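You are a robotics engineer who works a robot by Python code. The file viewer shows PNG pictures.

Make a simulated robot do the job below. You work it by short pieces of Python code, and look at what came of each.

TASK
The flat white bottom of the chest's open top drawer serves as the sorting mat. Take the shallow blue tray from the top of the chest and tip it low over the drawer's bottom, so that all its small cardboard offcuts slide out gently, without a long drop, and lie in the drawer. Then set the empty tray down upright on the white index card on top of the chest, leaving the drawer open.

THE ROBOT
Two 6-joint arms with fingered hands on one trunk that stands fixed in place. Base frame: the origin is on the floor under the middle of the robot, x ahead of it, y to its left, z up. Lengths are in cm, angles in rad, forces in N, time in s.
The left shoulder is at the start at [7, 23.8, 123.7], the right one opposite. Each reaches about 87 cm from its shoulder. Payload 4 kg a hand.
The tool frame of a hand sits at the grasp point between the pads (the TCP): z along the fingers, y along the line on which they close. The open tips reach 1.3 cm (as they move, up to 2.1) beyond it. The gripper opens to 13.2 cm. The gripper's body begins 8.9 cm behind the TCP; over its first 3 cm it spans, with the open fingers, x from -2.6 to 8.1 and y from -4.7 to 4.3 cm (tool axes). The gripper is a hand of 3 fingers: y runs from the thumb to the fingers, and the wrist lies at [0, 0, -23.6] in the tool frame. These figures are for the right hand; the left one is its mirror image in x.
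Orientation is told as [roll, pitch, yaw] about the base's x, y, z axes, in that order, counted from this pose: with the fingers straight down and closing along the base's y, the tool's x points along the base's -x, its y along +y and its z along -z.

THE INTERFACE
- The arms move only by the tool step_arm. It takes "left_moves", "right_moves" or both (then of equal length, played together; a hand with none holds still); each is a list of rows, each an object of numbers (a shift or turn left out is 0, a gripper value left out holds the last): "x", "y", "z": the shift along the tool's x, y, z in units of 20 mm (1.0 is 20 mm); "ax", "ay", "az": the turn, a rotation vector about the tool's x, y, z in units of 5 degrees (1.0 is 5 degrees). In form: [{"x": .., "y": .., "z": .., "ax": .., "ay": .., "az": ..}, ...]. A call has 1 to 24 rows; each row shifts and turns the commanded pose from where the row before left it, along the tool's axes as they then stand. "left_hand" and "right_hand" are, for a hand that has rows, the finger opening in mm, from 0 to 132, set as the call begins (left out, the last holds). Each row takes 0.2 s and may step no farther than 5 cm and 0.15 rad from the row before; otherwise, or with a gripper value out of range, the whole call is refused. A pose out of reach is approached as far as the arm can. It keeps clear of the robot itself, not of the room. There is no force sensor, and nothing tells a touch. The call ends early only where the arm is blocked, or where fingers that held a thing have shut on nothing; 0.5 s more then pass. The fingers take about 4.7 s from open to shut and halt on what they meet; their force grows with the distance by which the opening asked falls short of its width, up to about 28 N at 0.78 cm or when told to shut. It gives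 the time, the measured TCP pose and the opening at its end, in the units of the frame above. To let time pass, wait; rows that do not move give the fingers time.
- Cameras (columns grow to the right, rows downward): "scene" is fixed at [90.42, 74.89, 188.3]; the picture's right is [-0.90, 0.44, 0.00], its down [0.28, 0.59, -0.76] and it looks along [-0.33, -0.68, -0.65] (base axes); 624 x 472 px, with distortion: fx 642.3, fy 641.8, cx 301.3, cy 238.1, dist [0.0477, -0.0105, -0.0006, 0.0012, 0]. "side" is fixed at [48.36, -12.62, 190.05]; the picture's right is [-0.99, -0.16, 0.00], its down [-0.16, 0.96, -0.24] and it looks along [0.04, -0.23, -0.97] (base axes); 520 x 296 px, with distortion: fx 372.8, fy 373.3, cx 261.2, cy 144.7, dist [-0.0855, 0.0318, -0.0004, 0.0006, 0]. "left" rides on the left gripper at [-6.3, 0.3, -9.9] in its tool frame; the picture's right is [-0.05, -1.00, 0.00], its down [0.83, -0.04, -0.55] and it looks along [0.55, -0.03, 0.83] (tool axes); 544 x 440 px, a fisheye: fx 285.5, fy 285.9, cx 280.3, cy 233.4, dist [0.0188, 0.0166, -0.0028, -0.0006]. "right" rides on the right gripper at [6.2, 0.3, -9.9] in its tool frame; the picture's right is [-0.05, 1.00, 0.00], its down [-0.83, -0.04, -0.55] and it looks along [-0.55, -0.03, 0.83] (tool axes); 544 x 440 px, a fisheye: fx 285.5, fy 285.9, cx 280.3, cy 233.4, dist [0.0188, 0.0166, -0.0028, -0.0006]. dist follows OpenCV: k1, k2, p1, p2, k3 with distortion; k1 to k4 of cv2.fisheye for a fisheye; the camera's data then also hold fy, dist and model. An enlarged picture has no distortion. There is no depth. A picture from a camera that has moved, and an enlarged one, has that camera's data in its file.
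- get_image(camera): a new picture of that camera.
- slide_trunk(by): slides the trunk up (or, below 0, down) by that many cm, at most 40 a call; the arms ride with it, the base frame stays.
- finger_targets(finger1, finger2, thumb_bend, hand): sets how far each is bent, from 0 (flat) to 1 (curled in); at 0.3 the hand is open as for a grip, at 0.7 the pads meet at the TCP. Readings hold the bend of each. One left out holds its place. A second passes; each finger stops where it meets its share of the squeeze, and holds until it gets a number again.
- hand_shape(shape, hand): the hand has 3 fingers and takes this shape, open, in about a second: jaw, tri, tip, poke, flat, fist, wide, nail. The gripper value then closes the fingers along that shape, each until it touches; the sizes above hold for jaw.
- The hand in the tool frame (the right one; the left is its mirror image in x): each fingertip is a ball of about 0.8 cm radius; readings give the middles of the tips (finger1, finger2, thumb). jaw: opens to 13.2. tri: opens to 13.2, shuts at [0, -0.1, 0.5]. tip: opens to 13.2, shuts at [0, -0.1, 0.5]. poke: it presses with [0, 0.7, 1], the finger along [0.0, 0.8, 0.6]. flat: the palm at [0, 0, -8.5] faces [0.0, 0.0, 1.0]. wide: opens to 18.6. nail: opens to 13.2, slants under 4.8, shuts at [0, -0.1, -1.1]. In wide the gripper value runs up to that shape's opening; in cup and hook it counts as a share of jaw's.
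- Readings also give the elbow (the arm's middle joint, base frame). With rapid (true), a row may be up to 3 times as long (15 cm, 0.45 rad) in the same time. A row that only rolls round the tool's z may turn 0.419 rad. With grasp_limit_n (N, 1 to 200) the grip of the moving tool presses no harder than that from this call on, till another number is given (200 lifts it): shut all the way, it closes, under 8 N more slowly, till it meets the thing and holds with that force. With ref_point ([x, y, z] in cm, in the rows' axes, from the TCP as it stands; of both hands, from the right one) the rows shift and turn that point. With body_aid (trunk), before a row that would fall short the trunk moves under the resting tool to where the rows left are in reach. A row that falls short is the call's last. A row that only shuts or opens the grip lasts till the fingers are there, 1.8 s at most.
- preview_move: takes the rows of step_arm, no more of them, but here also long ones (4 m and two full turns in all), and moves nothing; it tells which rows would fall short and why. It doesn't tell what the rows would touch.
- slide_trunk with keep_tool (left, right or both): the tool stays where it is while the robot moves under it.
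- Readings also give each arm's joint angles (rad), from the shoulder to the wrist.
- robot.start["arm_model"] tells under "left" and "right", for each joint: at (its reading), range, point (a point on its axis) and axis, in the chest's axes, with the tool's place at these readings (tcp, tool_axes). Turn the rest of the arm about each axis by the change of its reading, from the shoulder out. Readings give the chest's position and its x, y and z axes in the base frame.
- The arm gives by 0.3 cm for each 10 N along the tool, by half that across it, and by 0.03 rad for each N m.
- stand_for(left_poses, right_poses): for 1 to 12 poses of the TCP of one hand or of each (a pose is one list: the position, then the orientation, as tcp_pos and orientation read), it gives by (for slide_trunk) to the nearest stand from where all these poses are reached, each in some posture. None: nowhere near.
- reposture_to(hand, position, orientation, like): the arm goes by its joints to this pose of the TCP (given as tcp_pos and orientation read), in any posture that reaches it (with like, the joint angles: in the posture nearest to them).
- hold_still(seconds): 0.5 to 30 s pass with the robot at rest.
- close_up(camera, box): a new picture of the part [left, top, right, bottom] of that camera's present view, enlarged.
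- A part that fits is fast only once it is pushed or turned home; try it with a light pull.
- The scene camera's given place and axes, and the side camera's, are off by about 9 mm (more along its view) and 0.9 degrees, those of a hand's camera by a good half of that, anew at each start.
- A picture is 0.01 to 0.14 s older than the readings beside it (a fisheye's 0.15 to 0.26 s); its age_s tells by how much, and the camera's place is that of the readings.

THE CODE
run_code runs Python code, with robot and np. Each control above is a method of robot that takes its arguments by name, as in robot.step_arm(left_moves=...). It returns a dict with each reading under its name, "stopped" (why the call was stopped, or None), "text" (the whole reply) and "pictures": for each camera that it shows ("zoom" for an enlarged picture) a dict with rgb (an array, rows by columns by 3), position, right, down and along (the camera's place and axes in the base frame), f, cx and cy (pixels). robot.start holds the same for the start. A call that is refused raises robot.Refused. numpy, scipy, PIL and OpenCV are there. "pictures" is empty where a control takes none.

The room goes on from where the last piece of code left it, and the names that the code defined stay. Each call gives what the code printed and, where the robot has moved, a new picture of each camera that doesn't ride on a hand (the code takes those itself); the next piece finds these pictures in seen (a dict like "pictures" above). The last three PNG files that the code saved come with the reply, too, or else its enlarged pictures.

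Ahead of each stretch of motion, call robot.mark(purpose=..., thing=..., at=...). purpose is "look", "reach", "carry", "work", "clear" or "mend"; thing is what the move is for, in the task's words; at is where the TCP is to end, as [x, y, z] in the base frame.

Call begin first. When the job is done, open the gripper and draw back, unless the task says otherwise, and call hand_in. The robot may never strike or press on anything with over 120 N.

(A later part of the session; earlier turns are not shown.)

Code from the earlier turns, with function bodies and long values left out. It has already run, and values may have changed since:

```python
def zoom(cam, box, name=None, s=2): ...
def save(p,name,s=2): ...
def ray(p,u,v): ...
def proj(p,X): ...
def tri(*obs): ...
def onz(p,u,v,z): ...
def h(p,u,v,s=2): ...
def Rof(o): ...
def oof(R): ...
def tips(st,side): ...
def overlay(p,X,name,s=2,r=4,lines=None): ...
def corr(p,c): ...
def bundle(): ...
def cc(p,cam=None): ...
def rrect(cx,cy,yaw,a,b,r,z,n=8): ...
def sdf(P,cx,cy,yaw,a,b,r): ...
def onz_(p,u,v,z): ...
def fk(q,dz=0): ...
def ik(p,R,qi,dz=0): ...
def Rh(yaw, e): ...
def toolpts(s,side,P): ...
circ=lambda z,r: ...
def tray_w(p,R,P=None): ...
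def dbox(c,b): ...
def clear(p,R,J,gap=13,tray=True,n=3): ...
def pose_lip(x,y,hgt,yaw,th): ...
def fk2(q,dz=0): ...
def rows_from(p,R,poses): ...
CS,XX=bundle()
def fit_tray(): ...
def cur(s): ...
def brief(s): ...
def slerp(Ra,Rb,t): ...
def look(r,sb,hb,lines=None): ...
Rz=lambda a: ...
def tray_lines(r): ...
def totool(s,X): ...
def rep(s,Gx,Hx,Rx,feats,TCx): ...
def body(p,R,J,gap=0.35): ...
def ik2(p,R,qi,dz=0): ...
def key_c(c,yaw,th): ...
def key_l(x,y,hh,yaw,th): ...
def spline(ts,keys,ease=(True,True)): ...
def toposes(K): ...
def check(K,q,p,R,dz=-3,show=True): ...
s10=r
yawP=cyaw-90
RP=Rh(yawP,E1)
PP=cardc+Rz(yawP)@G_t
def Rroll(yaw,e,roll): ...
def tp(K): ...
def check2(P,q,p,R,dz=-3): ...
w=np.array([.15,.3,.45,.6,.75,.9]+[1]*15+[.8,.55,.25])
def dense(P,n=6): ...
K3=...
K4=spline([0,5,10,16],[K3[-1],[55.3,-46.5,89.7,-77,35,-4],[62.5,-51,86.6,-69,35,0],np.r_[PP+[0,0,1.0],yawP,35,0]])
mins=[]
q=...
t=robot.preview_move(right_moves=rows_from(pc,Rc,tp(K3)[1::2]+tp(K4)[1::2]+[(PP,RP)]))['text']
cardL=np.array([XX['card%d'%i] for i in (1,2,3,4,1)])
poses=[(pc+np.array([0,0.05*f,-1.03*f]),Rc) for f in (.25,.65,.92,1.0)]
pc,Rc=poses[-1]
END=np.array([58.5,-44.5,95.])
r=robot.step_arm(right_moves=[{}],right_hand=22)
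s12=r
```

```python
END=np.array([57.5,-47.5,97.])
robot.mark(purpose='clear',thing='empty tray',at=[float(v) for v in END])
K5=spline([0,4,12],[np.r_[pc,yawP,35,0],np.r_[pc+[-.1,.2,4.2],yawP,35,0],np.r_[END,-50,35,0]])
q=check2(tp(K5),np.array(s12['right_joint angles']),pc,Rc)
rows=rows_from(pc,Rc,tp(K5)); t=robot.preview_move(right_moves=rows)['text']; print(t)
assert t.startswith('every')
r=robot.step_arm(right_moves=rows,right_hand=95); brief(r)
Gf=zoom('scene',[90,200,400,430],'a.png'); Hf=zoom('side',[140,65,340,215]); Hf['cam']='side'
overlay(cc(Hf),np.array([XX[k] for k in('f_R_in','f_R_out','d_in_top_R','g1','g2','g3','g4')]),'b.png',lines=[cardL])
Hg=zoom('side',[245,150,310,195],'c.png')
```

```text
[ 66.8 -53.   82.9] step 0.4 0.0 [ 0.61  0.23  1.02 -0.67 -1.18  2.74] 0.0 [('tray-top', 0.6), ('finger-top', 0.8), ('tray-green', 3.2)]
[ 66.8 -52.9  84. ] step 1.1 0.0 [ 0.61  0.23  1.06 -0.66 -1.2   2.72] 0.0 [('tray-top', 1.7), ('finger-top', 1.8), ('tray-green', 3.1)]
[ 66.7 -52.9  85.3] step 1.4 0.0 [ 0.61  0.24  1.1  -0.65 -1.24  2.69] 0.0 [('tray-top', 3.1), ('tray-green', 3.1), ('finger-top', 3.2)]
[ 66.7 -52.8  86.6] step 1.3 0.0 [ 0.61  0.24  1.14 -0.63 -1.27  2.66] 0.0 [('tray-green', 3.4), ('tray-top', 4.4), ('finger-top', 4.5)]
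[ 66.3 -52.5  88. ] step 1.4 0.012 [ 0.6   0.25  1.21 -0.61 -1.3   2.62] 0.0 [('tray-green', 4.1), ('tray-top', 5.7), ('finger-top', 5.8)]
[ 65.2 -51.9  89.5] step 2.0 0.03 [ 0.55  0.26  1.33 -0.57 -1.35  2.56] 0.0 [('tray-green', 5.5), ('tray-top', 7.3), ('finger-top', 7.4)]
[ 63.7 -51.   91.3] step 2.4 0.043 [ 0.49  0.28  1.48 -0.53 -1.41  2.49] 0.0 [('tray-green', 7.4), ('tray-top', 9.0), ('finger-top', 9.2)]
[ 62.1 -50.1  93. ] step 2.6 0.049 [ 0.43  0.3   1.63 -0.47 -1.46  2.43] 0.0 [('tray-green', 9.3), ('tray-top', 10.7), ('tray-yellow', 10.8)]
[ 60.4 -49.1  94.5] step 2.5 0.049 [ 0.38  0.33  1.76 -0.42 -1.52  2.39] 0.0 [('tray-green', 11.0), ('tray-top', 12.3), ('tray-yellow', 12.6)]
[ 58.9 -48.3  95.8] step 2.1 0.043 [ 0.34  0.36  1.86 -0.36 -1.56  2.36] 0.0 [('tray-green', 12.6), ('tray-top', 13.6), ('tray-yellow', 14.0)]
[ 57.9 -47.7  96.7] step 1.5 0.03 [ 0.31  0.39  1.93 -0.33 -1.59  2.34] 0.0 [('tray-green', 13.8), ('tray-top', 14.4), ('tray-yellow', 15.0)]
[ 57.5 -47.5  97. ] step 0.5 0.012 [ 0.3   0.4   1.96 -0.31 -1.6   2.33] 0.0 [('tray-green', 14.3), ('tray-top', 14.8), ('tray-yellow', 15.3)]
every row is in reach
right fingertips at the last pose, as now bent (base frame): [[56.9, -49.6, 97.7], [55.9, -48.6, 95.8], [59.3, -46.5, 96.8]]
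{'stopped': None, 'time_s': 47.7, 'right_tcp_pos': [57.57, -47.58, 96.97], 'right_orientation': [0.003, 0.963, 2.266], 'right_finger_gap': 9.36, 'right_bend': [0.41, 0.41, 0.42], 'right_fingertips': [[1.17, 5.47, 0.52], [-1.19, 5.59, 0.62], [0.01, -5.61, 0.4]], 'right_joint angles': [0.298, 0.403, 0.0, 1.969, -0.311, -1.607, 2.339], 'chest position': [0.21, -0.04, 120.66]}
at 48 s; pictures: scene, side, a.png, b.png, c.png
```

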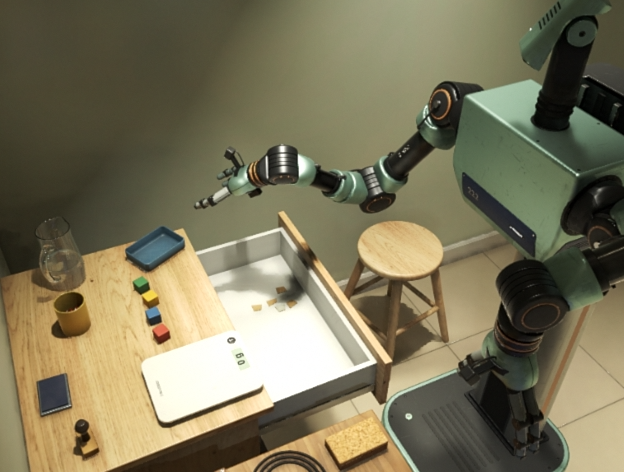

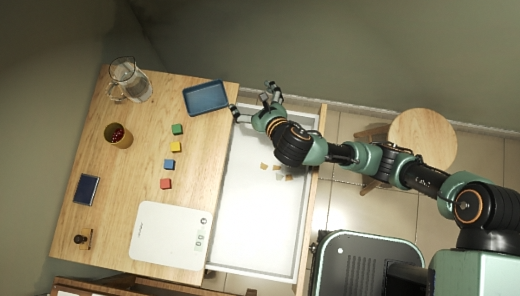

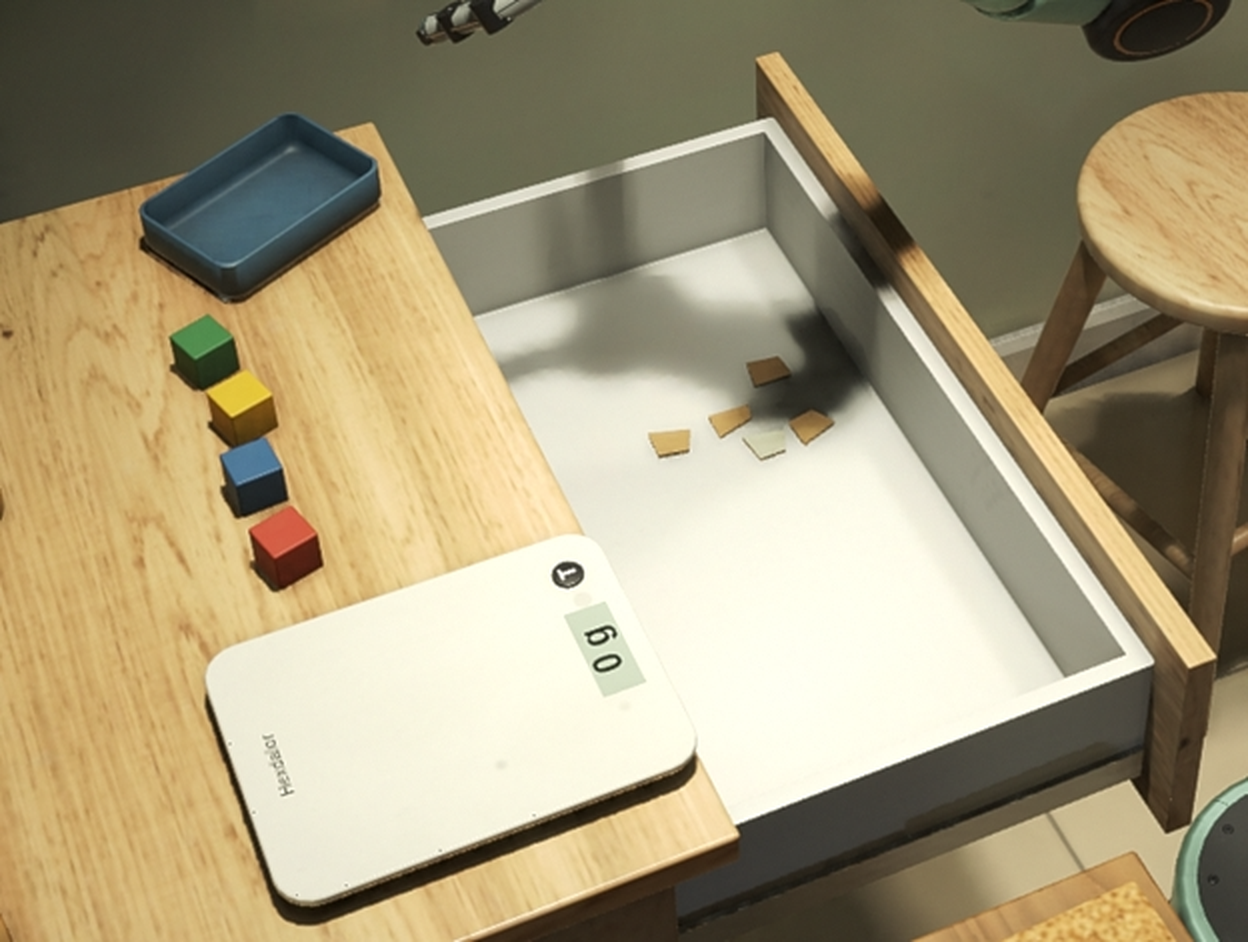

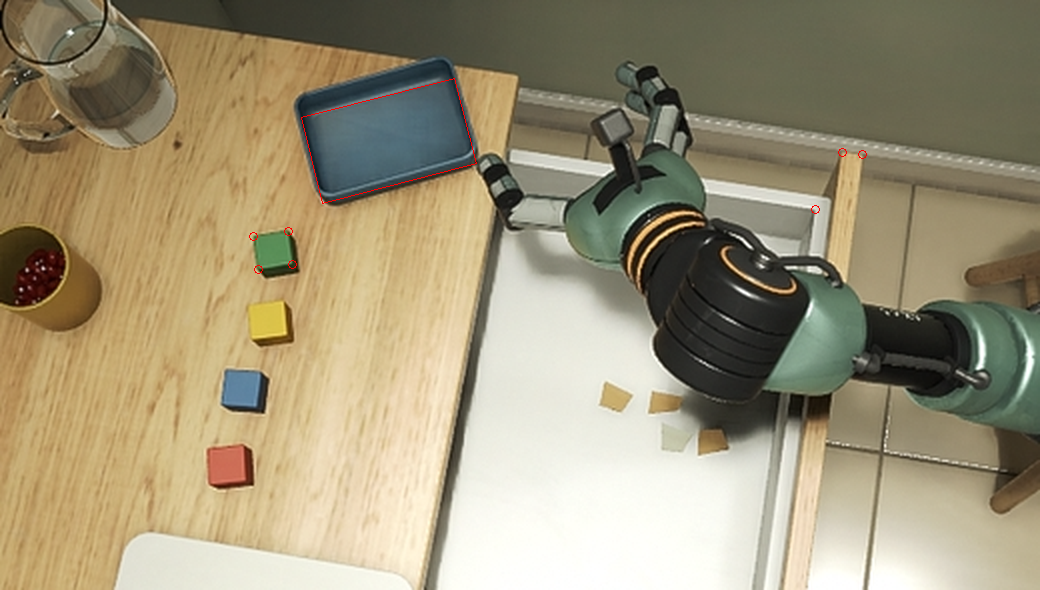

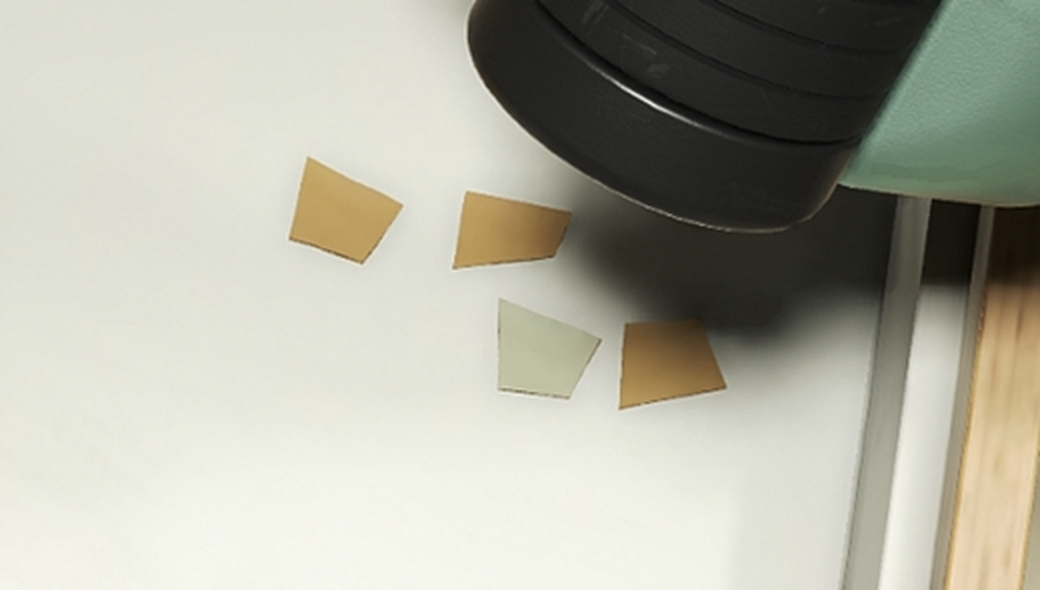

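Request:
hand_in()

```text
Handed in.
```

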